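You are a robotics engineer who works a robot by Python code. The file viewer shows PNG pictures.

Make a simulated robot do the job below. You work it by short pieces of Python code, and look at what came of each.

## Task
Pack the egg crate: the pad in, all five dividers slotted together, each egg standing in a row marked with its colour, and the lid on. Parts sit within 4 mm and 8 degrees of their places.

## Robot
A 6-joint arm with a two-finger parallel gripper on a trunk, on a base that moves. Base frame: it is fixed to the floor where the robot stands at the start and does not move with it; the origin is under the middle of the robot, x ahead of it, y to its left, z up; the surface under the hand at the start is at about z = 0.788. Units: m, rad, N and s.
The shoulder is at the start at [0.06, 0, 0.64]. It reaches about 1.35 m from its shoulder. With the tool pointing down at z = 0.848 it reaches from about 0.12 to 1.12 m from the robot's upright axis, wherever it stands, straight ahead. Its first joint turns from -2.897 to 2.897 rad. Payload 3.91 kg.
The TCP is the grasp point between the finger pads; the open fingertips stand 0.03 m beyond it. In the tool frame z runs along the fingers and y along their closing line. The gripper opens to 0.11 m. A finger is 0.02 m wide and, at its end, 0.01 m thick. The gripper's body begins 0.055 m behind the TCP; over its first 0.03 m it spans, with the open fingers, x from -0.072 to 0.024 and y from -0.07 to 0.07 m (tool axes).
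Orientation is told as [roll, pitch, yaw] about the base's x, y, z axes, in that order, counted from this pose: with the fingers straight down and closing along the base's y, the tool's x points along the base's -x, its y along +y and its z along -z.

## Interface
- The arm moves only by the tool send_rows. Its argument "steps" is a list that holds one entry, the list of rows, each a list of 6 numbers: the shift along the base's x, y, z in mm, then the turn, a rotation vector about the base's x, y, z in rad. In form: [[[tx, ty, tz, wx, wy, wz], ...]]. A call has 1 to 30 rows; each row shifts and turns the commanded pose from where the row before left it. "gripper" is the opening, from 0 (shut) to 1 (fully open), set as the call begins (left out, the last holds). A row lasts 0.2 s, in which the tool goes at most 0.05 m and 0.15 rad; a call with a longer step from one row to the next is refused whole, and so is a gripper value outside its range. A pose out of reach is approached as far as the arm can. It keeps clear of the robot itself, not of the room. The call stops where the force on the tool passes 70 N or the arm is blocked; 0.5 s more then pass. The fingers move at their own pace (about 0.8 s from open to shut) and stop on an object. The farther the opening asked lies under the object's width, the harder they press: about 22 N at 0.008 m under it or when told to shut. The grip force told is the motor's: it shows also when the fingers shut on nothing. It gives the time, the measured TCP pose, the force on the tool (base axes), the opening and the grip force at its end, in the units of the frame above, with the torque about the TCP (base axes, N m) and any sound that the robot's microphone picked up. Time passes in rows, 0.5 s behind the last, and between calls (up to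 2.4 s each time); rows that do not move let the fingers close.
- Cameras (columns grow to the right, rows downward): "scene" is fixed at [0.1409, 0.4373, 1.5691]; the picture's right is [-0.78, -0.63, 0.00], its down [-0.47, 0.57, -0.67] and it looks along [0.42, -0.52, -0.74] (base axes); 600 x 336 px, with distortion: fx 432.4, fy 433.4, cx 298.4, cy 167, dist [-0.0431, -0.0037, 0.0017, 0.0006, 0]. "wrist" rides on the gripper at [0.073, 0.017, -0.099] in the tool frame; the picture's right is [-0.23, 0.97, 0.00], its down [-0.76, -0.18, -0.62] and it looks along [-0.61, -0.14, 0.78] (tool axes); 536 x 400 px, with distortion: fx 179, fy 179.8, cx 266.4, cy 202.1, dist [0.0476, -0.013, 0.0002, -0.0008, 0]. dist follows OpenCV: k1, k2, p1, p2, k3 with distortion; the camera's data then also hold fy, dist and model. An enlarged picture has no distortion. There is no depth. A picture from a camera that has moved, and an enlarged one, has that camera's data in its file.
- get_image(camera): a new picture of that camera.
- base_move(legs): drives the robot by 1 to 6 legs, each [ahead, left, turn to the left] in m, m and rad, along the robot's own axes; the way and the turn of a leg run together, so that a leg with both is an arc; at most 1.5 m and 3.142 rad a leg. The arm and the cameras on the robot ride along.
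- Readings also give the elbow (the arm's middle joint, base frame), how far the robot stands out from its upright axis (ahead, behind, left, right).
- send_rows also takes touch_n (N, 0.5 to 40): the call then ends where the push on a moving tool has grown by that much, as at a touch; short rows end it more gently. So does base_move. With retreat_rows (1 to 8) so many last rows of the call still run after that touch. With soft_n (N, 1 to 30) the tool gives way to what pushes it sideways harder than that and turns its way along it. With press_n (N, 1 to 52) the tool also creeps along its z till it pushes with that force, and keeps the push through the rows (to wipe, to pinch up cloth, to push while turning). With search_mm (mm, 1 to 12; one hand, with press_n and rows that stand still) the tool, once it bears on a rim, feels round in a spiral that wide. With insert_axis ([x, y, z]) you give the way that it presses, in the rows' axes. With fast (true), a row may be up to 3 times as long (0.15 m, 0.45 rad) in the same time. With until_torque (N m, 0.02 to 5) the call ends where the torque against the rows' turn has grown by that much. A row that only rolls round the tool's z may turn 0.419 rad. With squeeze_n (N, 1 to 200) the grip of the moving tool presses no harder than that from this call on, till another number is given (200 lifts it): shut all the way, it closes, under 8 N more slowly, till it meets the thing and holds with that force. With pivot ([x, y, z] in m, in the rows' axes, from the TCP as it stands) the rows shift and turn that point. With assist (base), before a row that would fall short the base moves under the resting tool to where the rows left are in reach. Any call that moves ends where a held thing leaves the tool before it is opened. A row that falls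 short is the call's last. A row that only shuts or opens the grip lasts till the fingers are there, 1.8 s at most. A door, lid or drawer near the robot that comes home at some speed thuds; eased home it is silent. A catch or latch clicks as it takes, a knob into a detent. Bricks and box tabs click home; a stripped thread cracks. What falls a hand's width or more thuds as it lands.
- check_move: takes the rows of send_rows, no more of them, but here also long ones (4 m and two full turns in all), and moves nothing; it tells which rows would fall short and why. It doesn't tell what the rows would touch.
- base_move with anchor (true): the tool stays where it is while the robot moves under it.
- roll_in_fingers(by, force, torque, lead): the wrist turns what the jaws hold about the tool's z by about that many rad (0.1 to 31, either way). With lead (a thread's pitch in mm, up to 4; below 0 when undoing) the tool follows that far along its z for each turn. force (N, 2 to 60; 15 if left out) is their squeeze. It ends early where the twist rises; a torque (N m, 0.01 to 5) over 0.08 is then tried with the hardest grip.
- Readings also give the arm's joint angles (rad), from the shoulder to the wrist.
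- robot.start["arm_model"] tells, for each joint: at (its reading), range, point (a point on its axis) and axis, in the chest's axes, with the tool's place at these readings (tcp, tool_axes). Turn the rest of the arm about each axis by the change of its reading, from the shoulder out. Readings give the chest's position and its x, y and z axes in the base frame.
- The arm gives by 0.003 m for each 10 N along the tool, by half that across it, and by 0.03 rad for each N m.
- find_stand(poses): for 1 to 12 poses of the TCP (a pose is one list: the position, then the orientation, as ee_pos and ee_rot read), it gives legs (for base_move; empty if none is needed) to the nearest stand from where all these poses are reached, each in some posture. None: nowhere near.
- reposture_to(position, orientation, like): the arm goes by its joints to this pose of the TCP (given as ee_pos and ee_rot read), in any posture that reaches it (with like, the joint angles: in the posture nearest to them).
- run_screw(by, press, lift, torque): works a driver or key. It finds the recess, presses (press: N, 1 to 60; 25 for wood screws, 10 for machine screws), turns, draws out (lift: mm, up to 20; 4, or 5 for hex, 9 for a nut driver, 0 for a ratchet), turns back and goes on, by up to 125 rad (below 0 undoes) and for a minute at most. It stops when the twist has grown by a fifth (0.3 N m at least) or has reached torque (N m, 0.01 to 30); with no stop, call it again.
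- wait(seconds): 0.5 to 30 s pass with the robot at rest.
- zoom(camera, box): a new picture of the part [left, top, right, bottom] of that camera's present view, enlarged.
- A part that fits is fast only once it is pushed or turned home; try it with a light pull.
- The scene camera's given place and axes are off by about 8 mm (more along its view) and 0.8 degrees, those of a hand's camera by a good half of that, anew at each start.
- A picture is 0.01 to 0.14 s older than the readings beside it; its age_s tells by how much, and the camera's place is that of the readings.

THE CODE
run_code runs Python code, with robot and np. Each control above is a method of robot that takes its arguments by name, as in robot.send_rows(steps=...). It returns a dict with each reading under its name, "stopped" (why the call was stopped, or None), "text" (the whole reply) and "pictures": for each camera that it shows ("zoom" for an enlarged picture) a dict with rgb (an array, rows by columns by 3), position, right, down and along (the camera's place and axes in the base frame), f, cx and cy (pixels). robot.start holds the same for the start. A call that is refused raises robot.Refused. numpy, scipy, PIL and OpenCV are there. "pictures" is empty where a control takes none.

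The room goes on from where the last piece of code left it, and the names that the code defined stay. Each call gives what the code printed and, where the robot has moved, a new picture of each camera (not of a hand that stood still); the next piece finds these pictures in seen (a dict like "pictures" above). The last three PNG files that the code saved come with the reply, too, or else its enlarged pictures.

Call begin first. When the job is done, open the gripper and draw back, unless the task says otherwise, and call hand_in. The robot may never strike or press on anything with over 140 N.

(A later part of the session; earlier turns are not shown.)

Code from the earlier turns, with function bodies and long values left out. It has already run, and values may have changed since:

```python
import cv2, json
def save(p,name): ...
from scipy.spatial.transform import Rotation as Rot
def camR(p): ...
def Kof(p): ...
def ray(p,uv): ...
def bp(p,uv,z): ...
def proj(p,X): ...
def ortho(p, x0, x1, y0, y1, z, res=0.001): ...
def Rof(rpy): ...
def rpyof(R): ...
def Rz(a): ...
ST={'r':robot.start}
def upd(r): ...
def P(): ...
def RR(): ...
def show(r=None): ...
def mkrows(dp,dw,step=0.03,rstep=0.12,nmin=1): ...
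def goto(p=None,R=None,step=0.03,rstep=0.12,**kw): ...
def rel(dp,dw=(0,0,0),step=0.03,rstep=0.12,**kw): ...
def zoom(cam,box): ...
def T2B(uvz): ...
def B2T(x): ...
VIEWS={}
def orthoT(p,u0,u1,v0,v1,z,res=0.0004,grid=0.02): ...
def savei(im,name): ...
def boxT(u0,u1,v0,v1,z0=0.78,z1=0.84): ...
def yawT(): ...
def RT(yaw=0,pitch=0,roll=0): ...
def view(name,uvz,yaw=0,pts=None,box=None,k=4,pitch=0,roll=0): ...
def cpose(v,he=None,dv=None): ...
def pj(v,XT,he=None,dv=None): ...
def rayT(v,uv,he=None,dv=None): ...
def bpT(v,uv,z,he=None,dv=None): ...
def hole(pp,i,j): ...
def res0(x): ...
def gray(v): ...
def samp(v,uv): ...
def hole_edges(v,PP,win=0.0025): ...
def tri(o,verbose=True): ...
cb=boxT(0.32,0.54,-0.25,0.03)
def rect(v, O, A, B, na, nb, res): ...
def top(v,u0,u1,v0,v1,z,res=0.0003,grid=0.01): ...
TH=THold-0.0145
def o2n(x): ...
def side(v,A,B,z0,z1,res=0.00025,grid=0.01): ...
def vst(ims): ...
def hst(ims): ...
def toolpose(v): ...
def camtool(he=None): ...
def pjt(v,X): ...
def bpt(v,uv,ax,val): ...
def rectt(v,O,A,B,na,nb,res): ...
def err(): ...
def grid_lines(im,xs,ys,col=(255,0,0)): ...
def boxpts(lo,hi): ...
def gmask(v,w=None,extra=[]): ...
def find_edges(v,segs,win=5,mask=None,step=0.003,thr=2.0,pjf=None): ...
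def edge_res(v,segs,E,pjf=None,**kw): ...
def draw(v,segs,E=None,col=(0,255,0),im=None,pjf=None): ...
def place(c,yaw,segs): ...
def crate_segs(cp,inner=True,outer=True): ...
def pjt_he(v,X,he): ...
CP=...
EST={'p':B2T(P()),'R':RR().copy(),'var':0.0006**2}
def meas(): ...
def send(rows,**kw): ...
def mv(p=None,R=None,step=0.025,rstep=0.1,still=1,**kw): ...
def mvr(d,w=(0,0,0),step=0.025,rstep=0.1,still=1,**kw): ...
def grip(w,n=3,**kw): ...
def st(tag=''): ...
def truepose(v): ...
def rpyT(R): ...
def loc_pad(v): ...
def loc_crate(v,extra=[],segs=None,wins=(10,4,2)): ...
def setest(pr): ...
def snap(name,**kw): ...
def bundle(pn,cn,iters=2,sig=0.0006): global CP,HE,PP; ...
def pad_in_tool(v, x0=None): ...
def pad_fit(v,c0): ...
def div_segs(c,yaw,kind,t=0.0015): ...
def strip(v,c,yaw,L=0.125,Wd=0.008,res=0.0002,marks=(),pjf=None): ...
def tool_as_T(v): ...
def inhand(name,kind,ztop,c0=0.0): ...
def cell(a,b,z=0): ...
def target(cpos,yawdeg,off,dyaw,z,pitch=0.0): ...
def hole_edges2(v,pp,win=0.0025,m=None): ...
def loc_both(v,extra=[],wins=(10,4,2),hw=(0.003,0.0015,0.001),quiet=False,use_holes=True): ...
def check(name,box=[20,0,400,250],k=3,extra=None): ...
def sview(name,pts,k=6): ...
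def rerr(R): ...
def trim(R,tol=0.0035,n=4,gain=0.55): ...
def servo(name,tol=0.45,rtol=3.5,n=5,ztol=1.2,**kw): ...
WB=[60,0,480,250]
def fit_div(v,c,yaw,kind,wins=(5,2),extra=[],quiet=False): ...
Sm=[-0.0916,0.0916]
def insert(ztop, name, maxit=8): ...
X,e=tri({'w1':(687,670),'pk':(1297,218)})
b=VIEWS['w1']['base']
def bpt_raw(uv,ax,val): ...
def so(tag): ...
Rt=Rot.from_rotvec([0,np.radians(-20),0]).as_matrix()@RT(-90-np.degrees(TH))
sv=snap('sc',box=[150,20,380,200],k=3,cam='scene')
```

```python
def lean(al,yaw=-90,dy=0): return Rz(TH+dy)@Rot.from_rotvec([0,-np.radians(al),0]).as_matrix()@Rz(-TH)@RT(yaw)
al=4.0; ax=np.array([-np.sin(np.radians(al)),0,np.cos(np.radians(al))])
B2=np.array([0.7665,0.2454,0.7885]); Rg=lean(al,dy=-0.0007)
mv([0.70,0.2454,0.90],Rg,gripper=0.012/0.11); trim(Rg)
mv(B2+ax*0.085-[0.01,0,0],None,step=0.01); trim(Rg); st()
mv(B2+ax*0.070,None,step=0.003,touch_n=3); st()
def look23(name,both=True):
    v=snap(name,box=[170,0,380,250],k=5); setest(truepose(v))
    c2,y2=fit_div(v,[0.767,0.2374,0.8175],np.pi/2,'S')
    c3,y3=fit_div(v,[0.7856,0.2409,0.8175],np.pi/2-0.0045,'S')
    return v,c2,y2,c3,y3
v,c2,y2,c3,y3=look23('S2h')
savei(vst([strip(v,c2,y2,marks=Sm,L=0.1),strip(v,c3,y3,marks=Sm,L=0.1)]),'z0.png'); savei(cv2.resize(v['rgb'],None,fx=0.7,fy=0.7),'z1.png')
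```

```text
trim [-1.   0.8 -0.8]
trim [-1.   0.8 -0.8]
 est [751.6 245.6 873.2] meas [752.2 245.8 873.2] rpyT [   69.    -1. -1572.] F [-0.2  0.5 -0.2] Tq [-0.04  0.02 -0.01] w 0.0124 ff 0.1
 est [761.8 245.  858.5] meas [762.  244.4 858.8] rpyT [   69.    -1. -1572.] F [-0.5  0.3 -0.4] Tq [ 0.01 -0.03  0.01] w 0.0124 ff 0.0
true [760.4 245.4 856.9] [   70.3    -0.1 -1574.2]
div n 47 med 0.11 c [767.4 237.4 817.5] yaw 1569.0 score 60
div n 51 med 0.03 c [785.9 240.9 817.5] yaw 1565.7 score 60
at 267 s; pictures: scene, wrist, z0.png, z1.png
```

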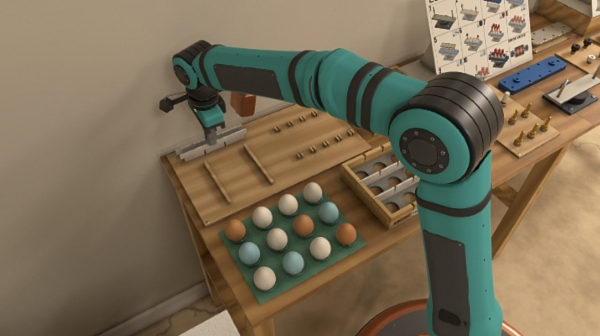

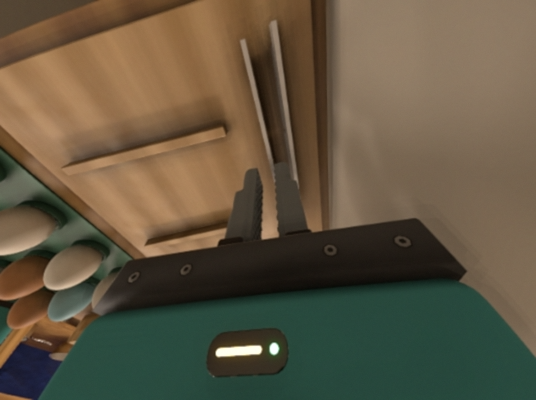

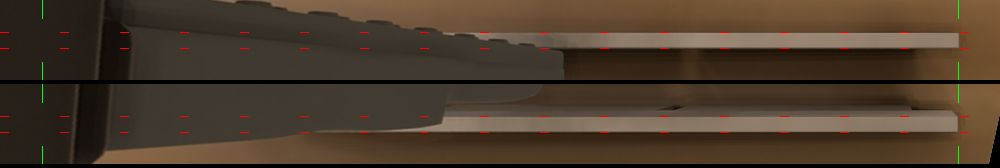

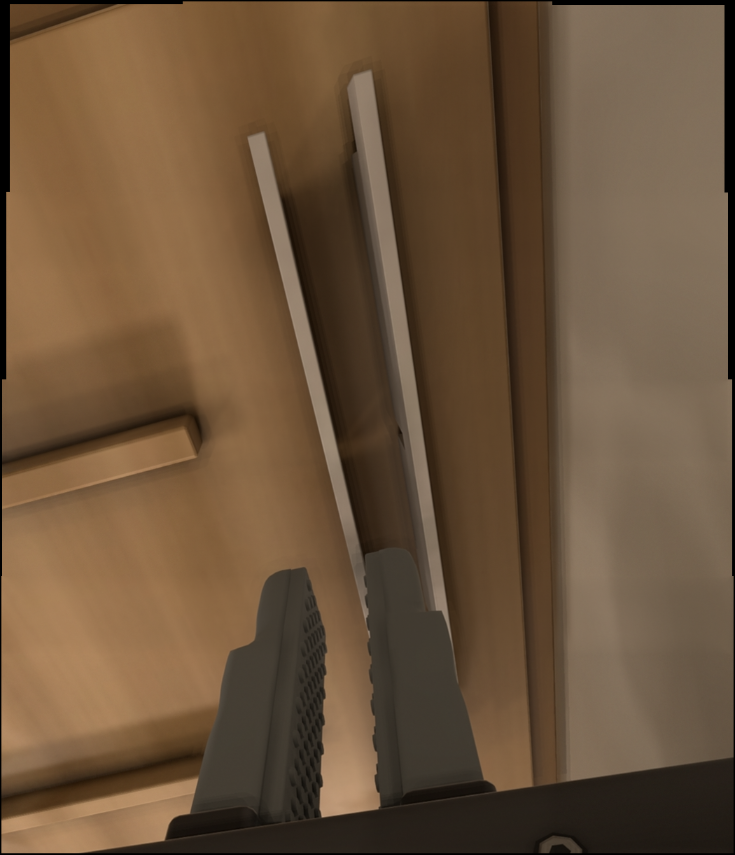

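```python
def clear(c2,y2,c3,y3):
    p=EST['p']; Rt=Rz(-TH)@EST['R']; w=ST['r']['grip_width']; tip=p+Rt@[0,0.0002+w/2+0.01,0.03]
    at=lambda c,y: c[0]+(p[1]-c[1])*np.cos(y)/np.sin(y)
    a=Rt.T@(np.array([at(c2,y2)+0.0015,p[1],0.8175])-p)
    inner=0.0002+w/2-a[1]; outer=at(c3,y3)-0.0015-tip[0]
    print('inner',round(inner*1000,1),'outer',round(outer*1000,1),'tip z',round(tip[2]*1000,1),'rpy',(rpyT(EST['R'])*1000).round(0))
    return inner,outer,tip[2]
i_,o_,tz=clear(c2,y2,c3,y3)
for zt in (0.8205,0.8150,0.8095,0.8045):
    s=tz-zt; out_after=o_-s*np.tan(np.radians(al)); final_out=o_-(tz-0.8045)*np.tan(np.radians(al))
    du=0.7*((final_out-0.0005)-i_)/2
    r=mvr(-ax*s+[du,0,0],step=0.001,touch_n=1.5)
    v,c2,y2,c3,y3=look23('S2g'); i_,o_,tz=clear(c2,y2,c3,y3)
    if r['stopped'] or min(i_,o_)<0.0008: break
st(); savei(cv2.resize(v['rgb'],None,fx=0.7,fy=0.7),'z1.png')
```

```text
inner 0.7 outer 5.6 tip z 828.2 rpy [   70.    -0. -1574.]
true [762.8 246.8 849.1] [   69.5     0.1 -1572.8]
div n 47 med 0.15 c [767.9 237.4 817.5] yaw 1570.3 score 60
div n 46 med 0.02 c [786.5 240.9 817.5] yaw 1567.2 score 60
inner 2.0 outer 3.8 tip z 820.3 rpy [   70.     0. -1573.]
true [762.4 245.5 844.6] [   70.     -0.9 -1574.1]
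div n 48 med 0.03 c [767.1 237.4 817.5] yaw 1569.2 score 60
div n 47 med 0.07 c [785.9 240.9 817.5] yaw 1565.9 score 59
inner 2.1 outer 3.6 tip z 815.8 rpy [   70.    -1. -1574.]
true [762.6 245.7 837. ] [   68.8     1.2 -1575.6]
div n 47 med 0.22 c [766.6 237.4 817.5] yaw 1567.9 score 58
div n 45 med 0.1 c [785.1 240.9 817.5] yaw 1564.3 score 60
inner 2.2 outer 2.6 tip z 808.2 rpy [   69.     1. -1576.]
true [762.7 246.6 835.6] [   69.3    -0.5 -1573.7]
div n 48 med 0.07 c [766.6 237.4 817.5] yaw 1569.6 score 58
div n 43 med 0.03 c [785.3 240.9 817.5] yaw 1566.4 score 59
inner 2.3 outer 2.7 tip z 806.8 rpy [   69.    -1. -1574.]
 est [762.7 246.6 835.6] meas [764.3 245.2 834. ] rpyT [   69.    -1. -1572.] F [ 0.3 -0.8  0.7] Tq [-0.03 -0.    0.03] w 0.0124 ff 0.0
at 274 s; pictures: scene, wrist, z1.png
```

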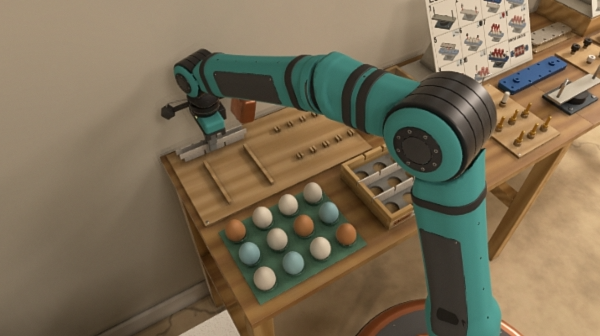

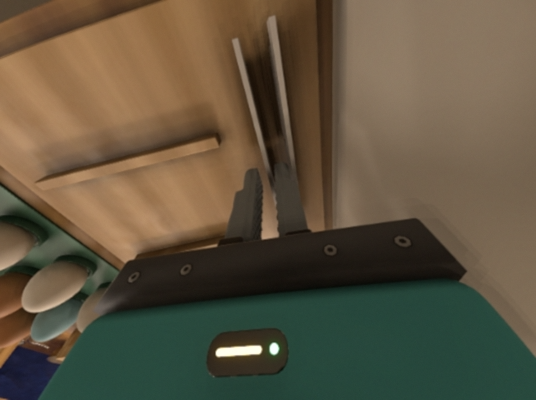

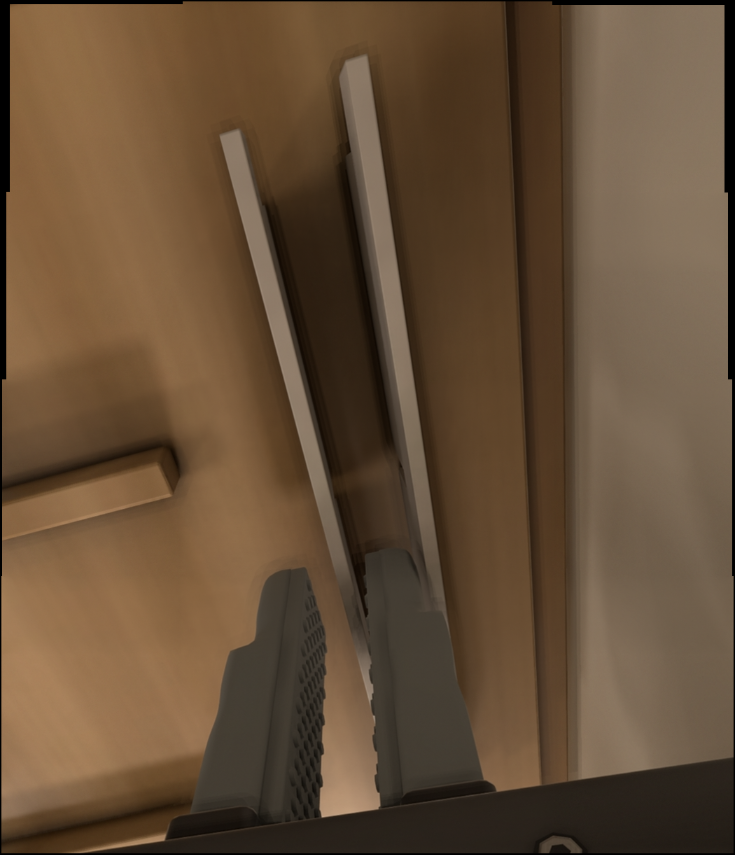

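```python
pg=EST['p'].copy()
grip(0.0,n=6,squeeze_n=22); st()
mvr(ax*0.01+[-0.002,0,0],step=0.002); st()
mvr([-0.03,0,0.05],step=0.008,still=3); st()
vv,c,y=inhand('S2i','S',-0.0175,c0=0.0085)
savei(cv2.resize(strip(vv,c,y,marks=Sm,L=0.1),None,fx=1.5,fy=1.5),'z0.png')
sv=snap('s2',pts=boxT(0.70,0.81,0.13,0.35,0.79,0.9),k=5,cam='scene'); save(sv,'z1.png')
```

```text
est [762.7 246.6 835.6] meas [764.2 245.3 833.9] rpyT [   69.    -1. -1572.] F [-0.  -0.1  0.6] Tq [-0.02 -0.01  0.05] w 0.0022 ff 21.8
 est [760.3 246.5 845.4] meas [762.  245.7 844.4] rpyT [   69.     0. -1573.] F [-1.1  0.8  0.1] Tq [-0.01 -0.01  0.01] w 0.0022 ff 21.7
 est [731.2 245.4 894.3] meas [732.2 244.1 893. ] rpyT [   69.     0. -1573.] F [ 0.1 -0.2  0.1] Tq [-0.01 -0.   -0.02] w 0.0022 ff 22.0
div n 41 med 0.55 c [  8.5   0.3 -17.5] yaw -0.9 score 57
at 279 s; pictures: scene, wrist, z0.png, z1.png
```

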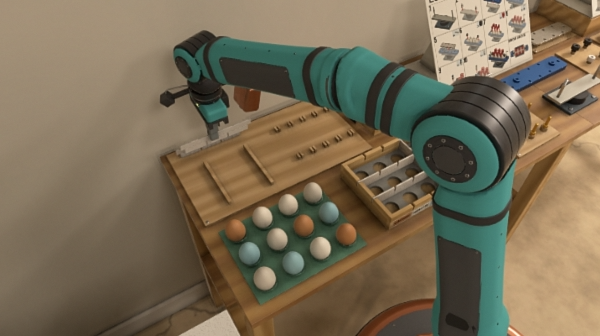

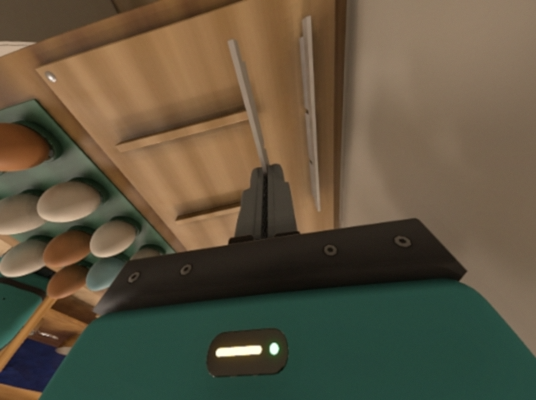

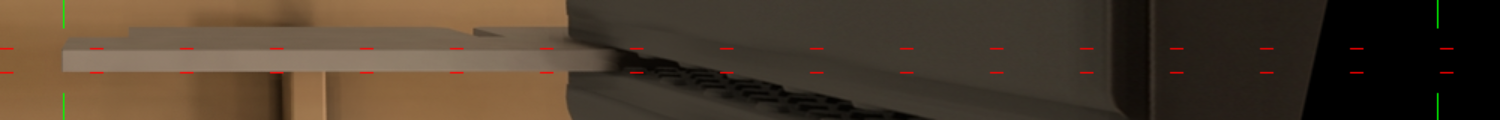

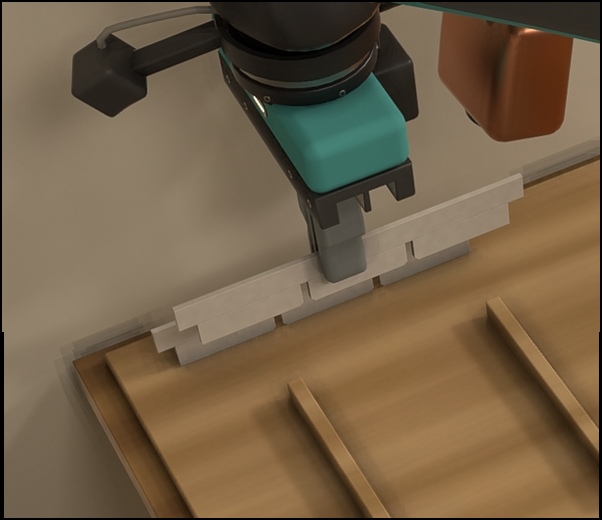

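```python
mv([0.66,0.20,0.925],RT(-90),step=0.02)
pT,RTg=target(cell(0,0),0,(0.0084,0.00025),0.0,0.92,0.0)
mv([0.55,0.05,0.925],RT(-45)); mv(pT,RTg); trim(RTg); pT[2]=0.876; mv(pT,None,step=0.008,still=3); st()
DIVBOX=[((-0.11,-0.003,0.015),(0.095,0.003,0.049))]
v=servo('d1x',box=WB); savei(cv2.resize(draw(v,crate_segs(CP),v['E']),None,fx=0.8,fy=0.8),'z0.png')
vv,c,y=inhand('S2i','S',-0.017,c0=0.0085)
savei(cv2.resize(strip(vv,c,y,marks=Sm,L=0.1),None,fx=1.5,fy=1.5),'z1.png')
```

```text
trim [-2.  7.  3.]
 est [ 427.6 -109.6  877.1] meas [ 428.3 -109.3  877.9] rpyT [-2.  7.  3.] F [ 0.2  0.1 -0.3] Tq [ 0.03 -0.03 -0.04] w 0.0022 ff 22.0
loc n 261 112 med 0.19 0.23 dv [ 0.8 -0.2  0.2 -1.9  0.  -2.7]
   z 877.1 err [ 2.1  1.2  1.1 -1.7  6.8  1.2]
loc n 265 114 med 0.39 0.28 dv [ 1.3 -0.6 -0.  -1.7 -0.7  0.1]
   z 877.1 err [ 0.6  0.1  1.1  1.4 -5.2  1.7]
loc n 261 107 med 0.34 0.22 dv [ 0.5  0.2  0.1 -0.5 -0.   0.5]
   z 876.1 err [ 0.1 -0.2  0.1  1.  -5.4  1.7]
loc n 263 105 med 0.34 0.2 dv [ 0.6  0.3  0.1 -0.6  0.1  0.5]
   z 876.1 err [ 0.2  0.4  0.1  0.8 -5.2  1.6]
loc n 258 115 med 0.37 0.23 dv [-0.1  1.   0.2  0.1 -0.7 -0.9]
   z 876.0 err [-0.4  0.   0.  -1.2  4.6  1.4]
loc n 261 116 med 0.37 0.23 dv [-0.1  1.1  0.3 -0.  -0.8 -0.7]
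   z 876.0 err [-0.3  0.5  0.  -1.2  4.3  1.6]
div n 42 med 0.57 c [  8.5   0.4 -17. ] yaw -0.1 score 60
at 294 s; pictures: scene, wrist, z0.png, z1.png
```

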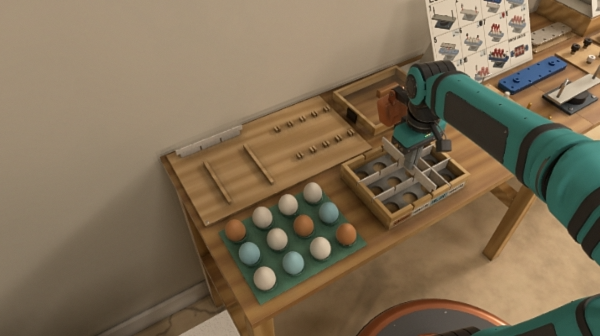

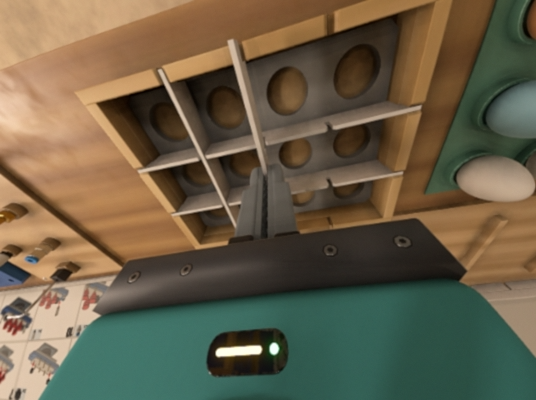

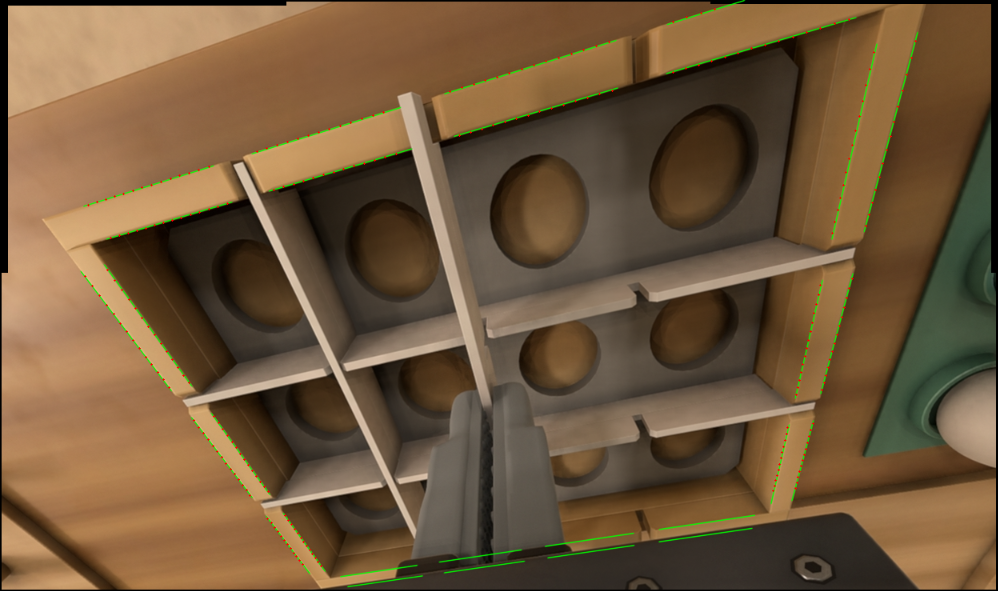

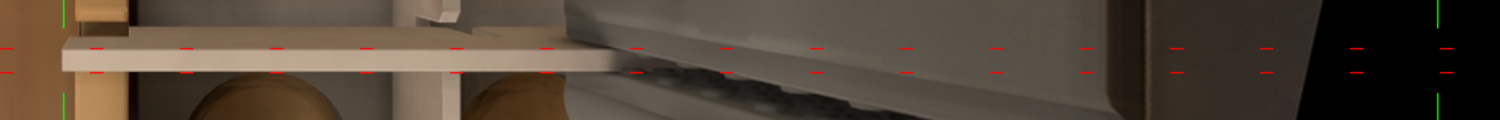

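```python
pT[0]+=0.0002
v=insert(-0.017,'d2x')
if v: savei(cv2.resize(v['rgb'],None,fx=0.8,fy=0.8),'z0.png')
```

```text
loc n 249 106 med 0.43 0.29 dv [ 1.5  0.9 -1.3 -1.7  0.3 -0.8]
   z 867.0 err [-0.3 -0.6 -0.5 -0.5  3.5  1.9]
loc n 249 102 med 0.44 0.3 dv [ 1.5  0.9 -1.3 -1.7  0.3 -0.8]
   z 867.0 err [-0.2 -0.1  0.  -0.6  3.4  1.9]
loc n 239 98 med 0.41 0.24 dv [-0.   2.2 -0.5  0.2 -1.5 -0.2]
   z 861.1 err [-0.8  1.2  1.4 -1.3  3.5  1.5]
loc n 233 97 med 0.42 0.28 dv [ 0.9 -0.1 -0.  -0.9 -0.8 -0.3]
   z 861.1 err [-0.4  0.1 -0.  -0.9  3.2  1.8]
loc n 201 85 med 0.28 0.22 dv [ 0.1  0.3  1.3 -0.2  0.7 -0.3]
   z 852.4 err [ 0.1  0.3 -0.6 -1.6  4.5  0.7]
loc n 196 77 med 0.28 0.21 dv [ 0.3  1.2  0.2  0.   1.7 -1. ]
   z 847.8 err [ 0.1  0.1  0.7 -1.3  5.   0.6]
   >> stopped in row 9 the force on the tool changed by as much as was asked; the commanded pose now lies on the row's line, as far along as the tool got
STOP stopped in row 9: the force on the tool changed by as much as was asked; the commanded pose now lies on the row's line, as far along as the tool got
 est [ 428.4 -109.2  843.4] meas [ 428.4 -109.2  843.4] rpyT [0. 2. 3.] F [ 0.1 -0.3  1.5] Tq [ 0.02 -0.02  0.02] w 0.0022 ff 21.6
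loc n 180 85 med 0.27 0.29 dv [ 1.7 -0.3  0.4 -0.1  1.1  0. ]
   z 843.5 err [ 0.9  0.1  0.4 -1.   2.6  0.3]
at 306 s; pictures: scene, wrist, z0.png
```

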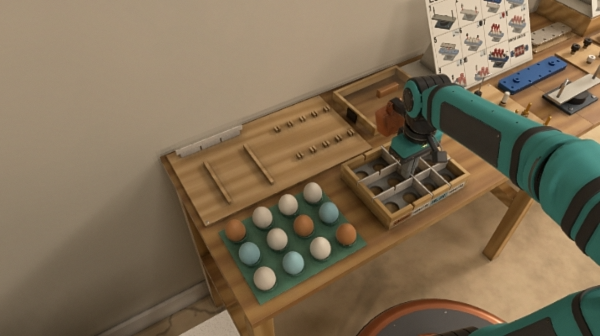

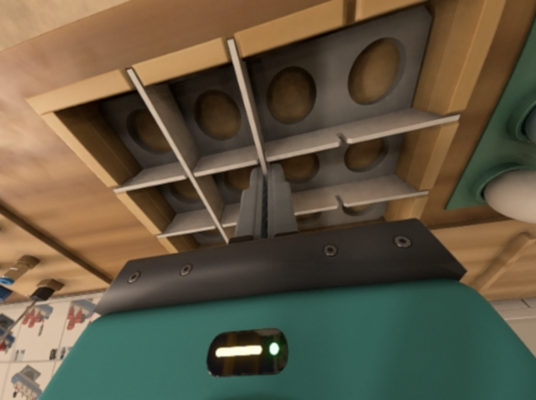

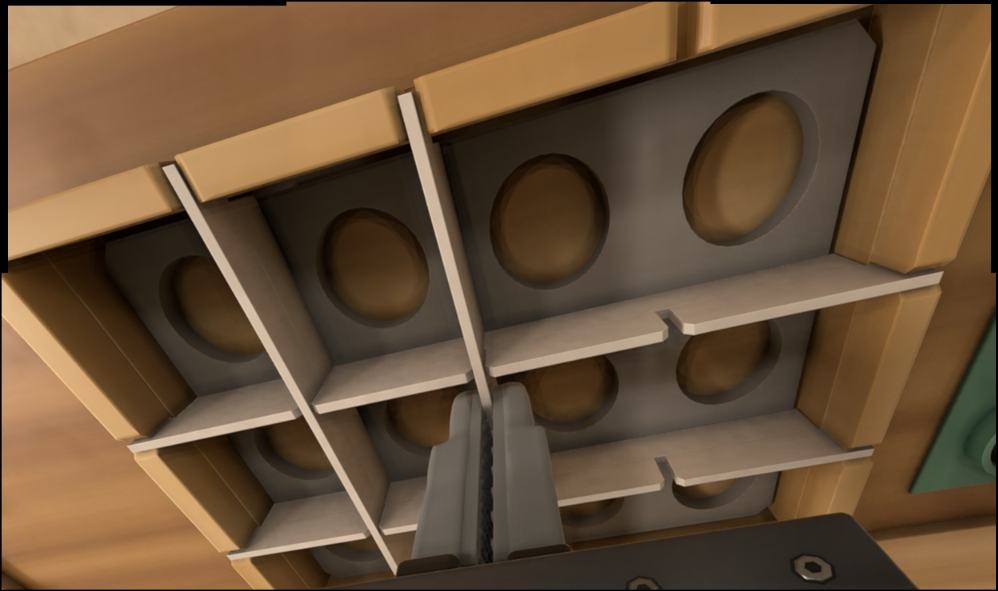

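```python
grip(0.016,n=4); st()
mvr([0,0,0.022],step=0.005); mvr([0.0,0.01,0.06],step=0.02)
al=14.0; ax=np.array([-np.sin(np.radians(al)),0,np.cos(np.radians(al))])
B3=np.array([0.7856,0.2409+0.008,0.7887]); Rg=lean(al,dy=-0.0045)
mv([0.56,0.08,0.93],RT(-45),gripper=0.024/0.11); mv([0.70,0.2489,0.91],Rg); trim(Rg)
mv(B3+ax*0.090-[0.008,0,0],None,step=0.01); trim(Rg,n=2); st()
mv(B3+ax*0.072,None,step=0.003,touch_n=3); st()
def look3(name):
    v=snap(name,box=[170,0,380,250],k=5); setest(truepose(v))
    c3,y3=fit_div(v,[0.7856,0.2409,0.8175],np.pi/2-0.0045,'S')
    p=EST['p']; Rt=Rz(-TH)@EST['R']; w=ST['r']['grip_width']; u=c3[0]+(p[1]-c3[1])/np.tan(y3)
    a=Rt.T@(np.array([u+0.0015,p[1],0.8175])-p); b=Rt.T@(np.array([u,p[1],0.7887])-p)
    print('top clearance',round((0.0002+w/2-a[1])*1000,1),'top z_tool',round(a[2]*1000,1),'base y_tool',round(b[1]*1000,1),'base z_tool',round(b[2]*1000,1))
    return v,b
v,b=look3('S3h'); savei(cv2.resize(v['rgb'],None,fx=0.7,fy=0.7),'z1.png')
```

```text
est [ 427.7 -110.   843.5] meas [ 427.9 -109.4  843.4] rpyT [0. 2. 3.] F [-0.1  0.  -0. ] Tq [ 0.03 -0.01  0.04] w 0.016 ff 0.1
   (off by [ 2.1 -1.7  3.4] )
trim [-2.  -1.6  1. ]
trim [-0.  -1.7  3. ]
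 est [754.8 249.2 875.3] meas [754.2 249.4 874.9] rpyT [  246.     0. -1572.] F [ 0.5  0.2 -0.4] Tq [-0.02  0.03 -0.03] w 0.0241 ff 0.1
 est [768.7 249.2 858. ] meas [769.3 249.6 857.3] rpyT [  248.     0. -1572.] F [ 0.1 -0.1 -0.4] Tq [-0.02 -0.05 -0.01] w 0.0241 ff 0.0
true [768.3 249.8 857.8] [  246.3    -1.8 -1572.6]
div n 50 med 0.23 c [786.5 240.9 817.5] yaw 1565.3 score 42
top clearance 3.0 top z_tool 43.9 base y_tool 0.8 base z_tool 71.5
at 319 s; pictures: scene, wrist, z1.png
```

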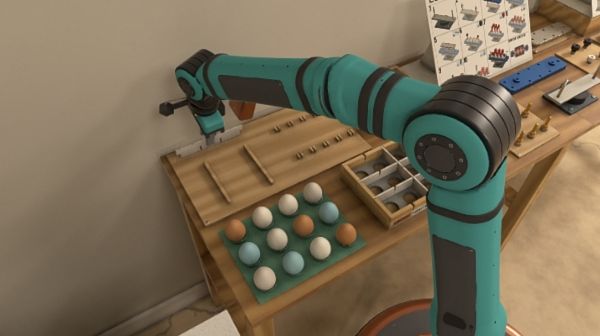

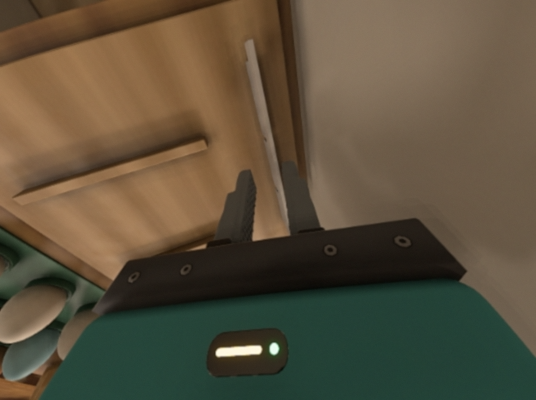

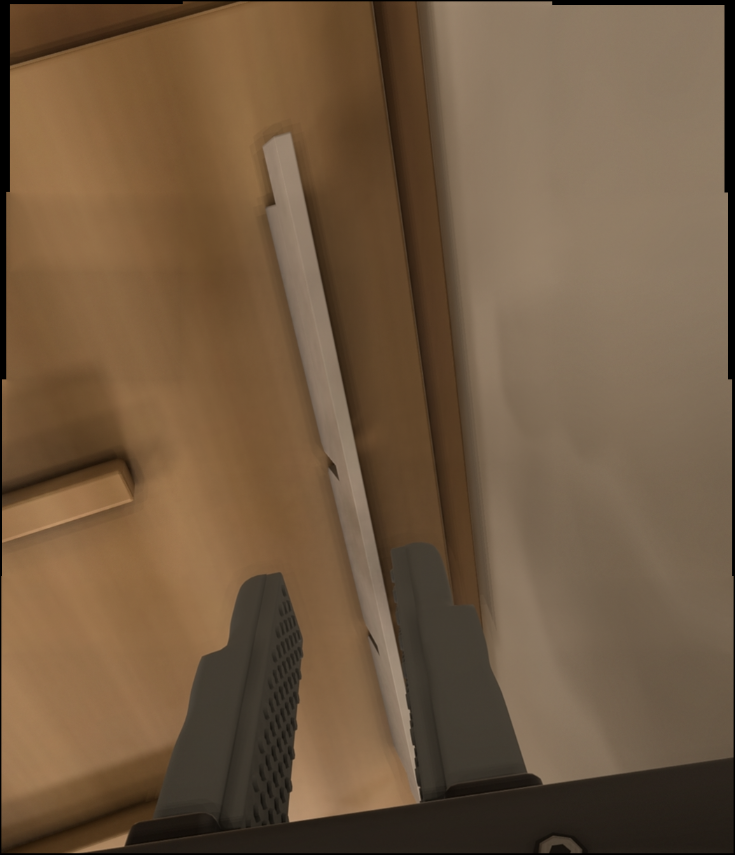

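```python
yax=np.array([np.cos(np.radians(al)),0,np.sin(np.radians(al))])
for zt in (0.061,0.051,0.042):
    r=mvr(-ax*(b[2]-zt)+yax*(b[1]-0.0002)*0.7,step=0.0015,touch_n=2)
    v,b=look3('S3g')
    if r['stopped']: break
st(); savei(cv2.resize(v['rgb'],None,fx=0.7,fy=0.7),'z1.png')
```

```text
true [771.6 249.8 848.2] [  245.8    -2.8 -1571.9]
div n 49 med 0.35 c [786.8 240.9 817.5] yaw 1566.5 score 36
top clearance 3.5 top z_tool 33.9 base y_tool 0.3 base z_tool 61.4
true [772.3 248.2 836.1] [  247.3    -3.6 -1574.4]
div n 48 med 0.36 c [785.7 240.9 817.5] yaw 1566.3 score 34
top clearance 2.3 top z_tool 21.7 base y_tool 1.4 base z_tool 49.2
true [775.  249.3 830. ] [  247.6    -2.9 -1572. ]
div n 53 med 0.24 c [785.7 240.9 817.5] yaw 1567.6 score 34
top clearance 3.4 top z_tool 15.2 base y_tool 0.3 base z_tool 42.7
 est [775.  249.3 830. ] meas [776.2 247.5 830.2] rpyT [  248.     0. -1572.] F [-0.2 -0.7 -0.1] Tq [-0.02 -0.01 -0.02] w 0.0241 ff 0.0
at 324 s; pictures: scene, wrist, z1.png
```

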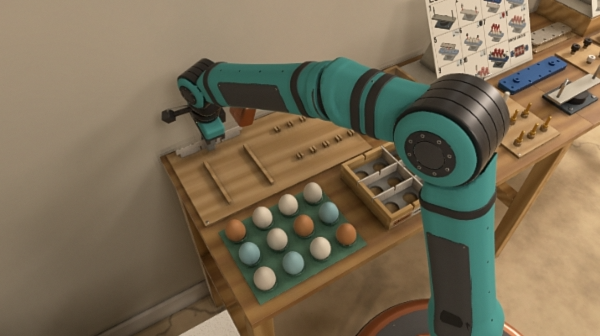

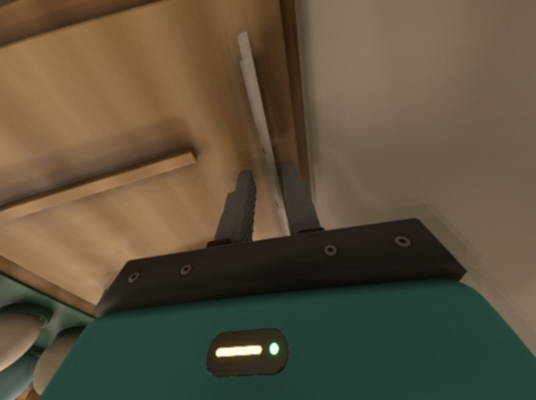

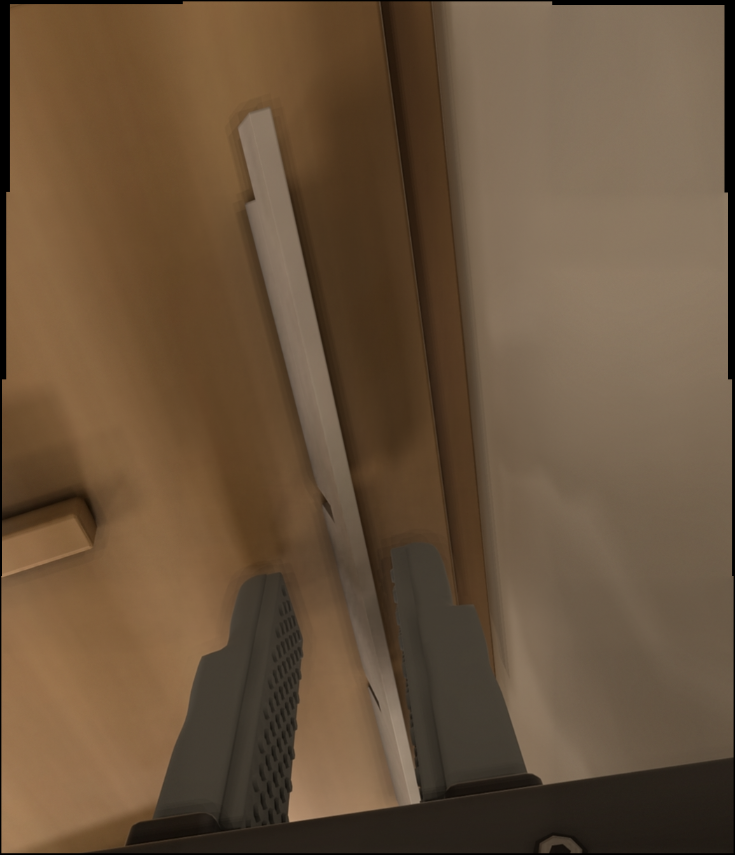

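```python
grip(0.0,n=7,squeeze_n=22); st()
mvr(ax*0.01+[-0.002,0,0],step=0.002); st()
mvr([-0.03,0,0.055],step=0.008,still=3); st()
vv,c,y=inhand('S3i','S',-0.0135,c0=0.0085)
savei(cv2.resize(strip(vv,c,y,marks=Sm,L=0.1),None,fx=1.5,fy=1.5),'z0.png')
sv=snap('s2',pts=boxT(0.70,0.81,0.13,0.35,0.79,0.9),k=5,cam='scene'); save(sv,'z1.png')
```

```text
est [775.  249.3 830. ] meas [776.4 247.8 829.7] rpyT [  246.     0. -1572.] F [ 0.3 -0.2  0.8] Tq [ 0.03 -0.03 -0.03] w 0.0023 ff 22.2
 est [770.8 249.3 839.6] meas [772.6 248.8 838.9] rpyT [  246.    -2. -1572.] F [-0.2 -0.7  0.2] Tq [-0.    0.01 -0.03] w 0.0023 ff 21.2
 est [741.9 248.8 894.6] meas [743.1 248.4 894.5] rpyT [  246.    -2. -1572.] F [-0.2 -0.1  0.2] Tq [-0.01  0.04  0.03] w 0.0023 ff 21.6
div n 40 med 0.56 c [  8.5   0.4 -13.5] yaw 1.6 score 45
at 330 s; pictures: scene, wrist, z0.png, z1.png
```

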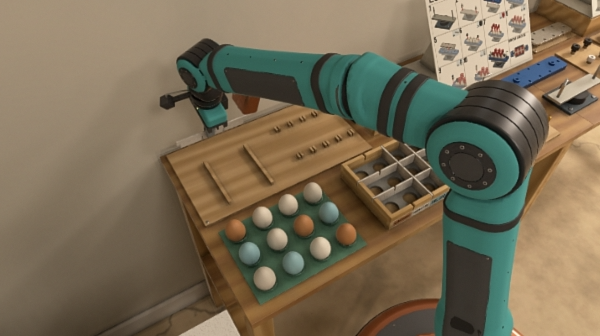

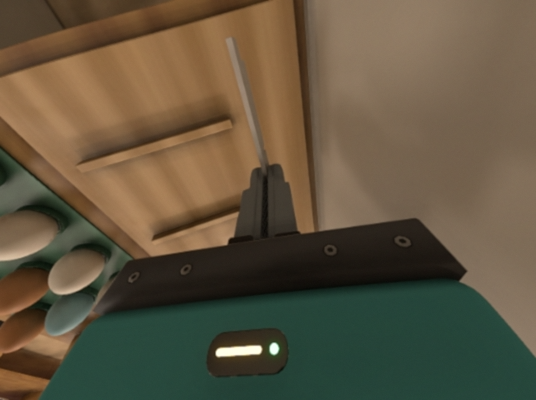

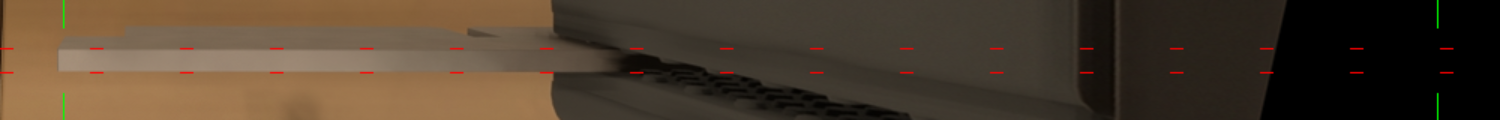

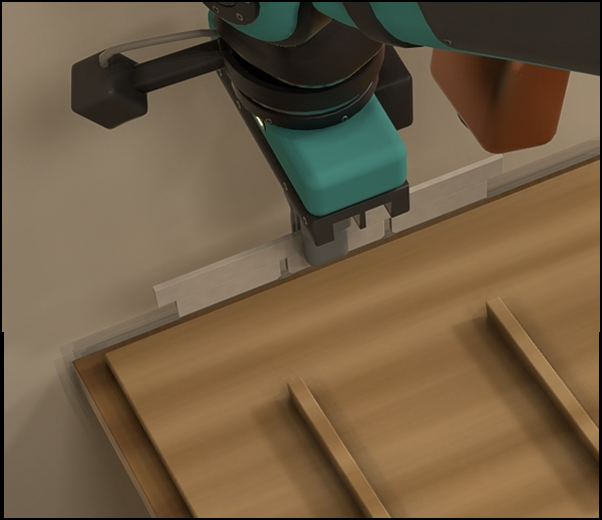

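```python
mv([0.66,0.20,0.925],RT(-90),step=0.02)
pT,RTg=target(cell(0,1),0,(0.0078,0.00025),0.0,0.92,0.0)
mv([0.55,0.08,0.925],RT(-45)); mv(pT,RTg); trim(RTg,tol=0.005); pT[2]=0.8725; mv(pT,None,step=0.008,still=3); st()
DIVBOX=[((-0.11,-0.003,0.011),(0.095,0.003,0.045))]
v=servo('e1x',box=WB,rtol=5.5); savei(cv2.resize(draw(v,crate_segs(CP),v['E']),None,fx=0.8,fy=0.8),'z0.png')
vv,c,y=inhand('S3i','S',-0.0135,c0=0.0078)
savei(cv2.resize(strip(vv,c,y,marks=Sm,L=0.1),None,fx=1.5,fy=1.5),'z1.png')
sv=snap('s2',pts=boxT(0.34,0.53,-0.07,-0.04,0.81,0.87),k=6,cam='scene'); save(sv,'z2.png')
```

```text
trim [5. 3. 3.]
 est [427.4 -55.7 872.1] meas [427.4 -56.6 871.9] rpyT [7. 3. 1.] F [-0.  -0.1 -0.2] Tq [-0.   -0.02  0.02] w 0.0023 ff 22.3
loc n 218 103 med 0.16 0.28 dv [-0.2  0.2  0.5 -2.5  0.7  0.3]
   z 872.3 err [ 0.5 -2.1 -0.2  5.8  2.8  0.1]
loc n 233 101 med 0.19 0.31 dv [-0.2  0.2  0.8 -2.1  0.5 -0.9]
   z 873.4 err [-0.4 -0.3  0.9  5.7  2.1  1.1]
loc n 230 101 med 0.2 0.3 dv [-0.2  0.   0.8 -1.6  0.4 -1.2]
   z 873.1 err [-0.1 -0.1  0.6  6.3  2.4  0.7]
loc n 231 101 med 0.2 0.29 dv [ 0.3  0.5  0.7 -1.5 -0.4  0.6]
   z 872.0 err [-0.2  0.8 -0.5  1.  -3.1  9.4]
loc n 233 107 med 0.21 0.3 dv [ 0.8 -0.4  0.1 -0.8 -0.9  0.6]
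   z 872.1 err [ 0.2 -0.2 -0.4  1.  -2.4  1. ]
div n 39 med 0.52 c [  7.8   0.3 -13.5] yaw 0.0 score 60
at 341 s; pictures: scene, wrist, z0.png, z1.png, z2.png
```

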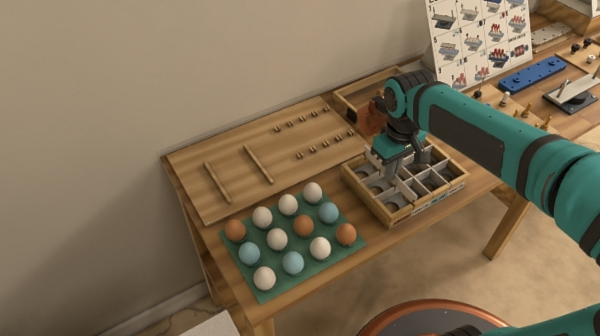

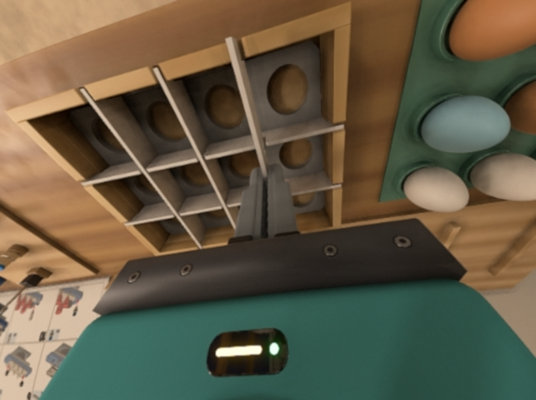

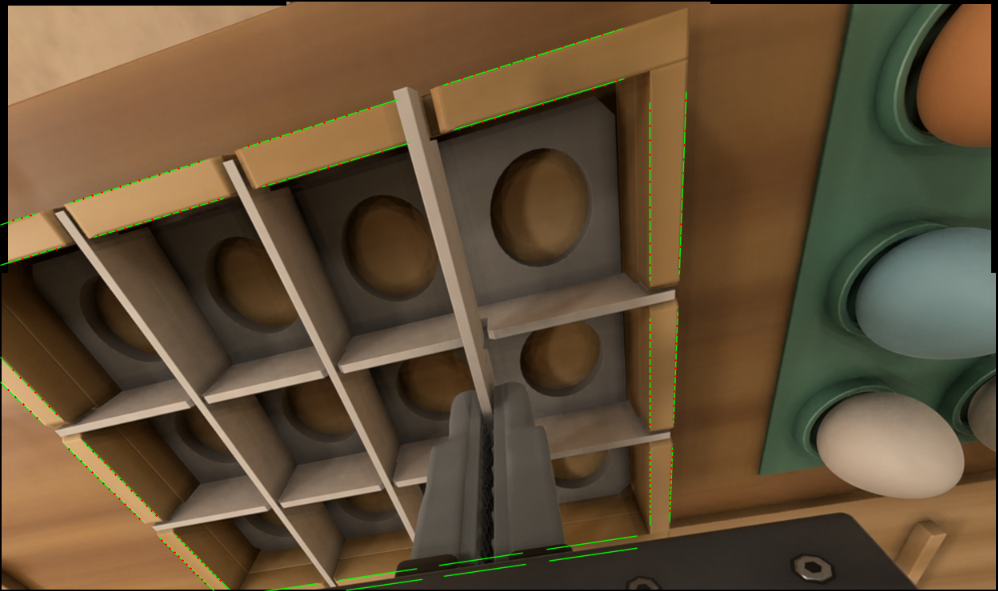

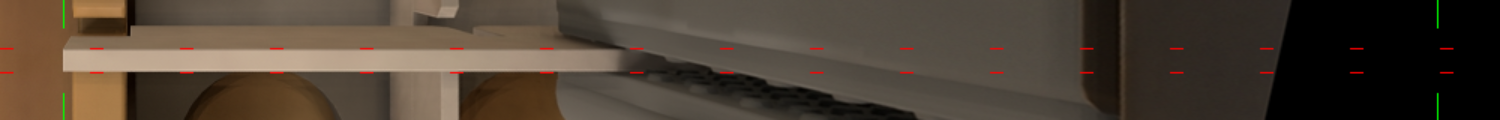

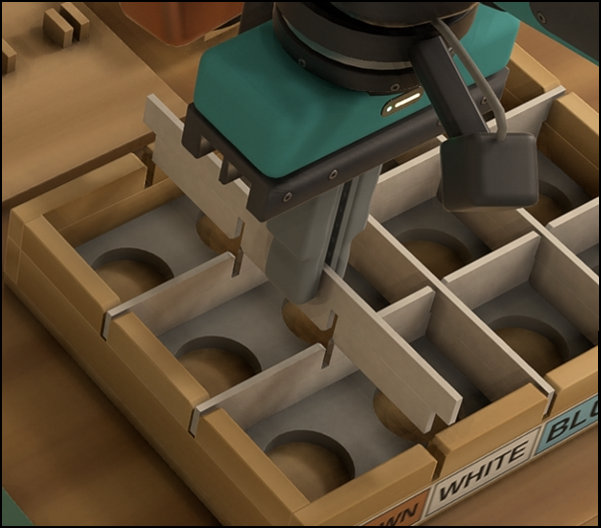

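```python
v=insert(-0.0135,'e2x')
if v: savei(cv2.resize(v['rgb'],None,fx=0.8,fy=0.8),'z0.png')
```

```text
loc n 215 76 med 0.28 0.27 dv [ 1.3  0.6  1.5 -0.3 -1.7 -1.5]
   z 864.8 err [ 0.  -0.9  0.6  0.1 -2.7  1.1]
loc n 213 79 med 0.25 0.29 dv [-0.6  0.3  0.3 -0.8  0.4 -0.9]
   z 864.7 err [ 0.  -0.2 -0.1  0.5 -2.6  1.1]
loc n 189 56 med 0.25 0.26 dv [ 0.7  1.1  0.6 -1.1 -0.8 -1.2]
   z 856.1 err [ 0.1 -0.1  0.   0.6 -1.7  0.7]
loc n 179 49 med 0.14 0.29 dv [ 0.2 -0.1  0.6 -1.2  0.7 -1.1]
   z 849.5 err [ 0.5 -0.1 -0.  -0.  -2.4  0.6]
loc n 181 47 med 0.29 0.29 dv [ 0.4 -0.6 -0.3 -1.8  0.1  0.3]
   z 849.2 err [-0.5 -0.  -0.3 -0.7 -2.8  0.7]
loc n 160 46 med 0.22 0.33 dv [ 0.9 -0.2 -0.5 -0.8 -0.2 -1.6]
   z 843.6 err [-0.  -0.2  0.  -0.4 -1.8  0.4]
   >> stopped in row 10 the force on the tool changed by as much as was asked; the commanded pose now lies on the row's line, as far along as the tool got
STOP stopped in row 10: the force on the tool changed by as much as was asked; the commanded pose now lies on the row's line, as far along as the tool got
 est [426.6 -53.5 839.1] meas [426.6 -53.5 839.1] rpyT [-1.  0.  2.] F [-0.3  0.1  0.1] Tq [0.01 0.   0.01] w 0.0023 ff 22.2
loc n 162 44 med 0.36 0.3 dv [ 0.4 -0.2 -0.2 -1.5 -0.7  0. ]
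   z 839.2 err [-0.7  0.5 -0.4 -0.7 -2.4  0.7]
at 353 s; pictures: scene, wrist, z0.png
```

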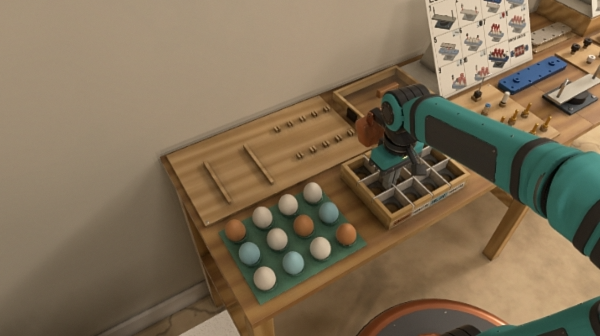

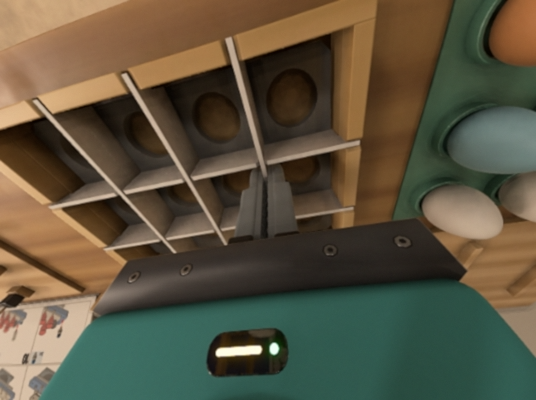

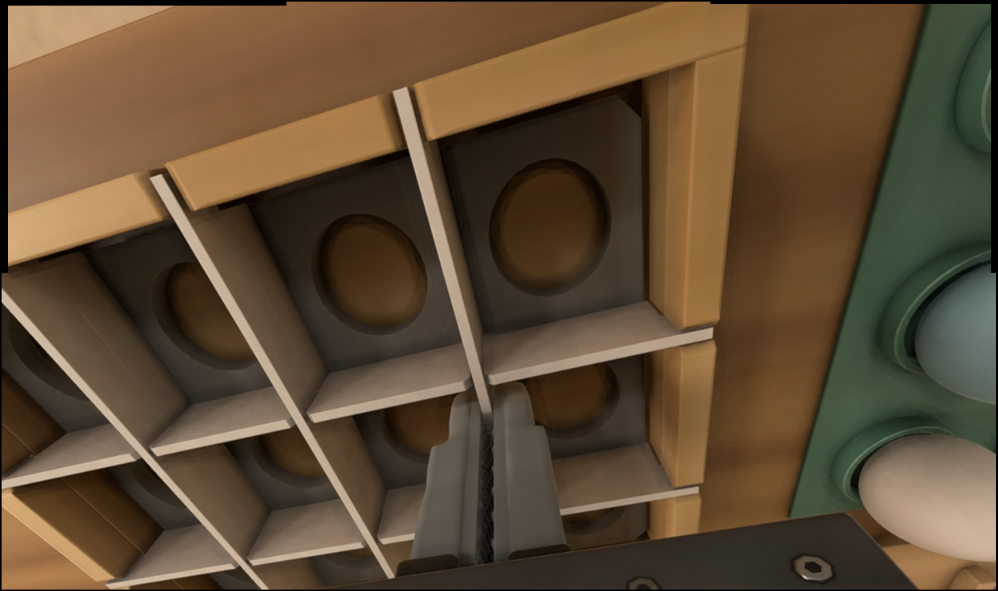

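```python
grip(0.016,n=4); st()
mvr([0,0,0.025],step=0.005); mv([0.42,-0.11,0.94],None,step=0.02,gripper=1.0,still=3)
v=snap('k4',pts=cb,k=4); setest(loc_both(v)); save(v,'z0.png')
def view(name,p,R,pts,k=4):
    mv(p,R,still=3); return snap(name,pts=pts,k=k)
eb=boxT(0.35,0.54,0.06,0.33,0.78,0.845)
v=view('e2',[0.42,0.20,0.97],RT(0),eb); save(v,'z1.png')
v=view('e3',[0.44,0.10,0.93],RT(90,pitch=-20),eb); save(v,'z2.png')
```

```text
est [426.5 -53.9 839.2] meas [425.3 -55.4 839.4] rpyT [-1.  2.  2.] F [-0.   0.  -0.2] Tq [ 0.   -0.06 -0.01] w 0.0162 ff 0.0
loc n 317 96 med 0.24 0.37 dv [-0.1  0.  -0.3 -0.1  0.7 -0.7]
true [ 420.4 -110.5  939.5] [2.6 1.1 0.8]
at 364 s; pictures: scene, wrist, z0.png, z1.png, z2.png
```

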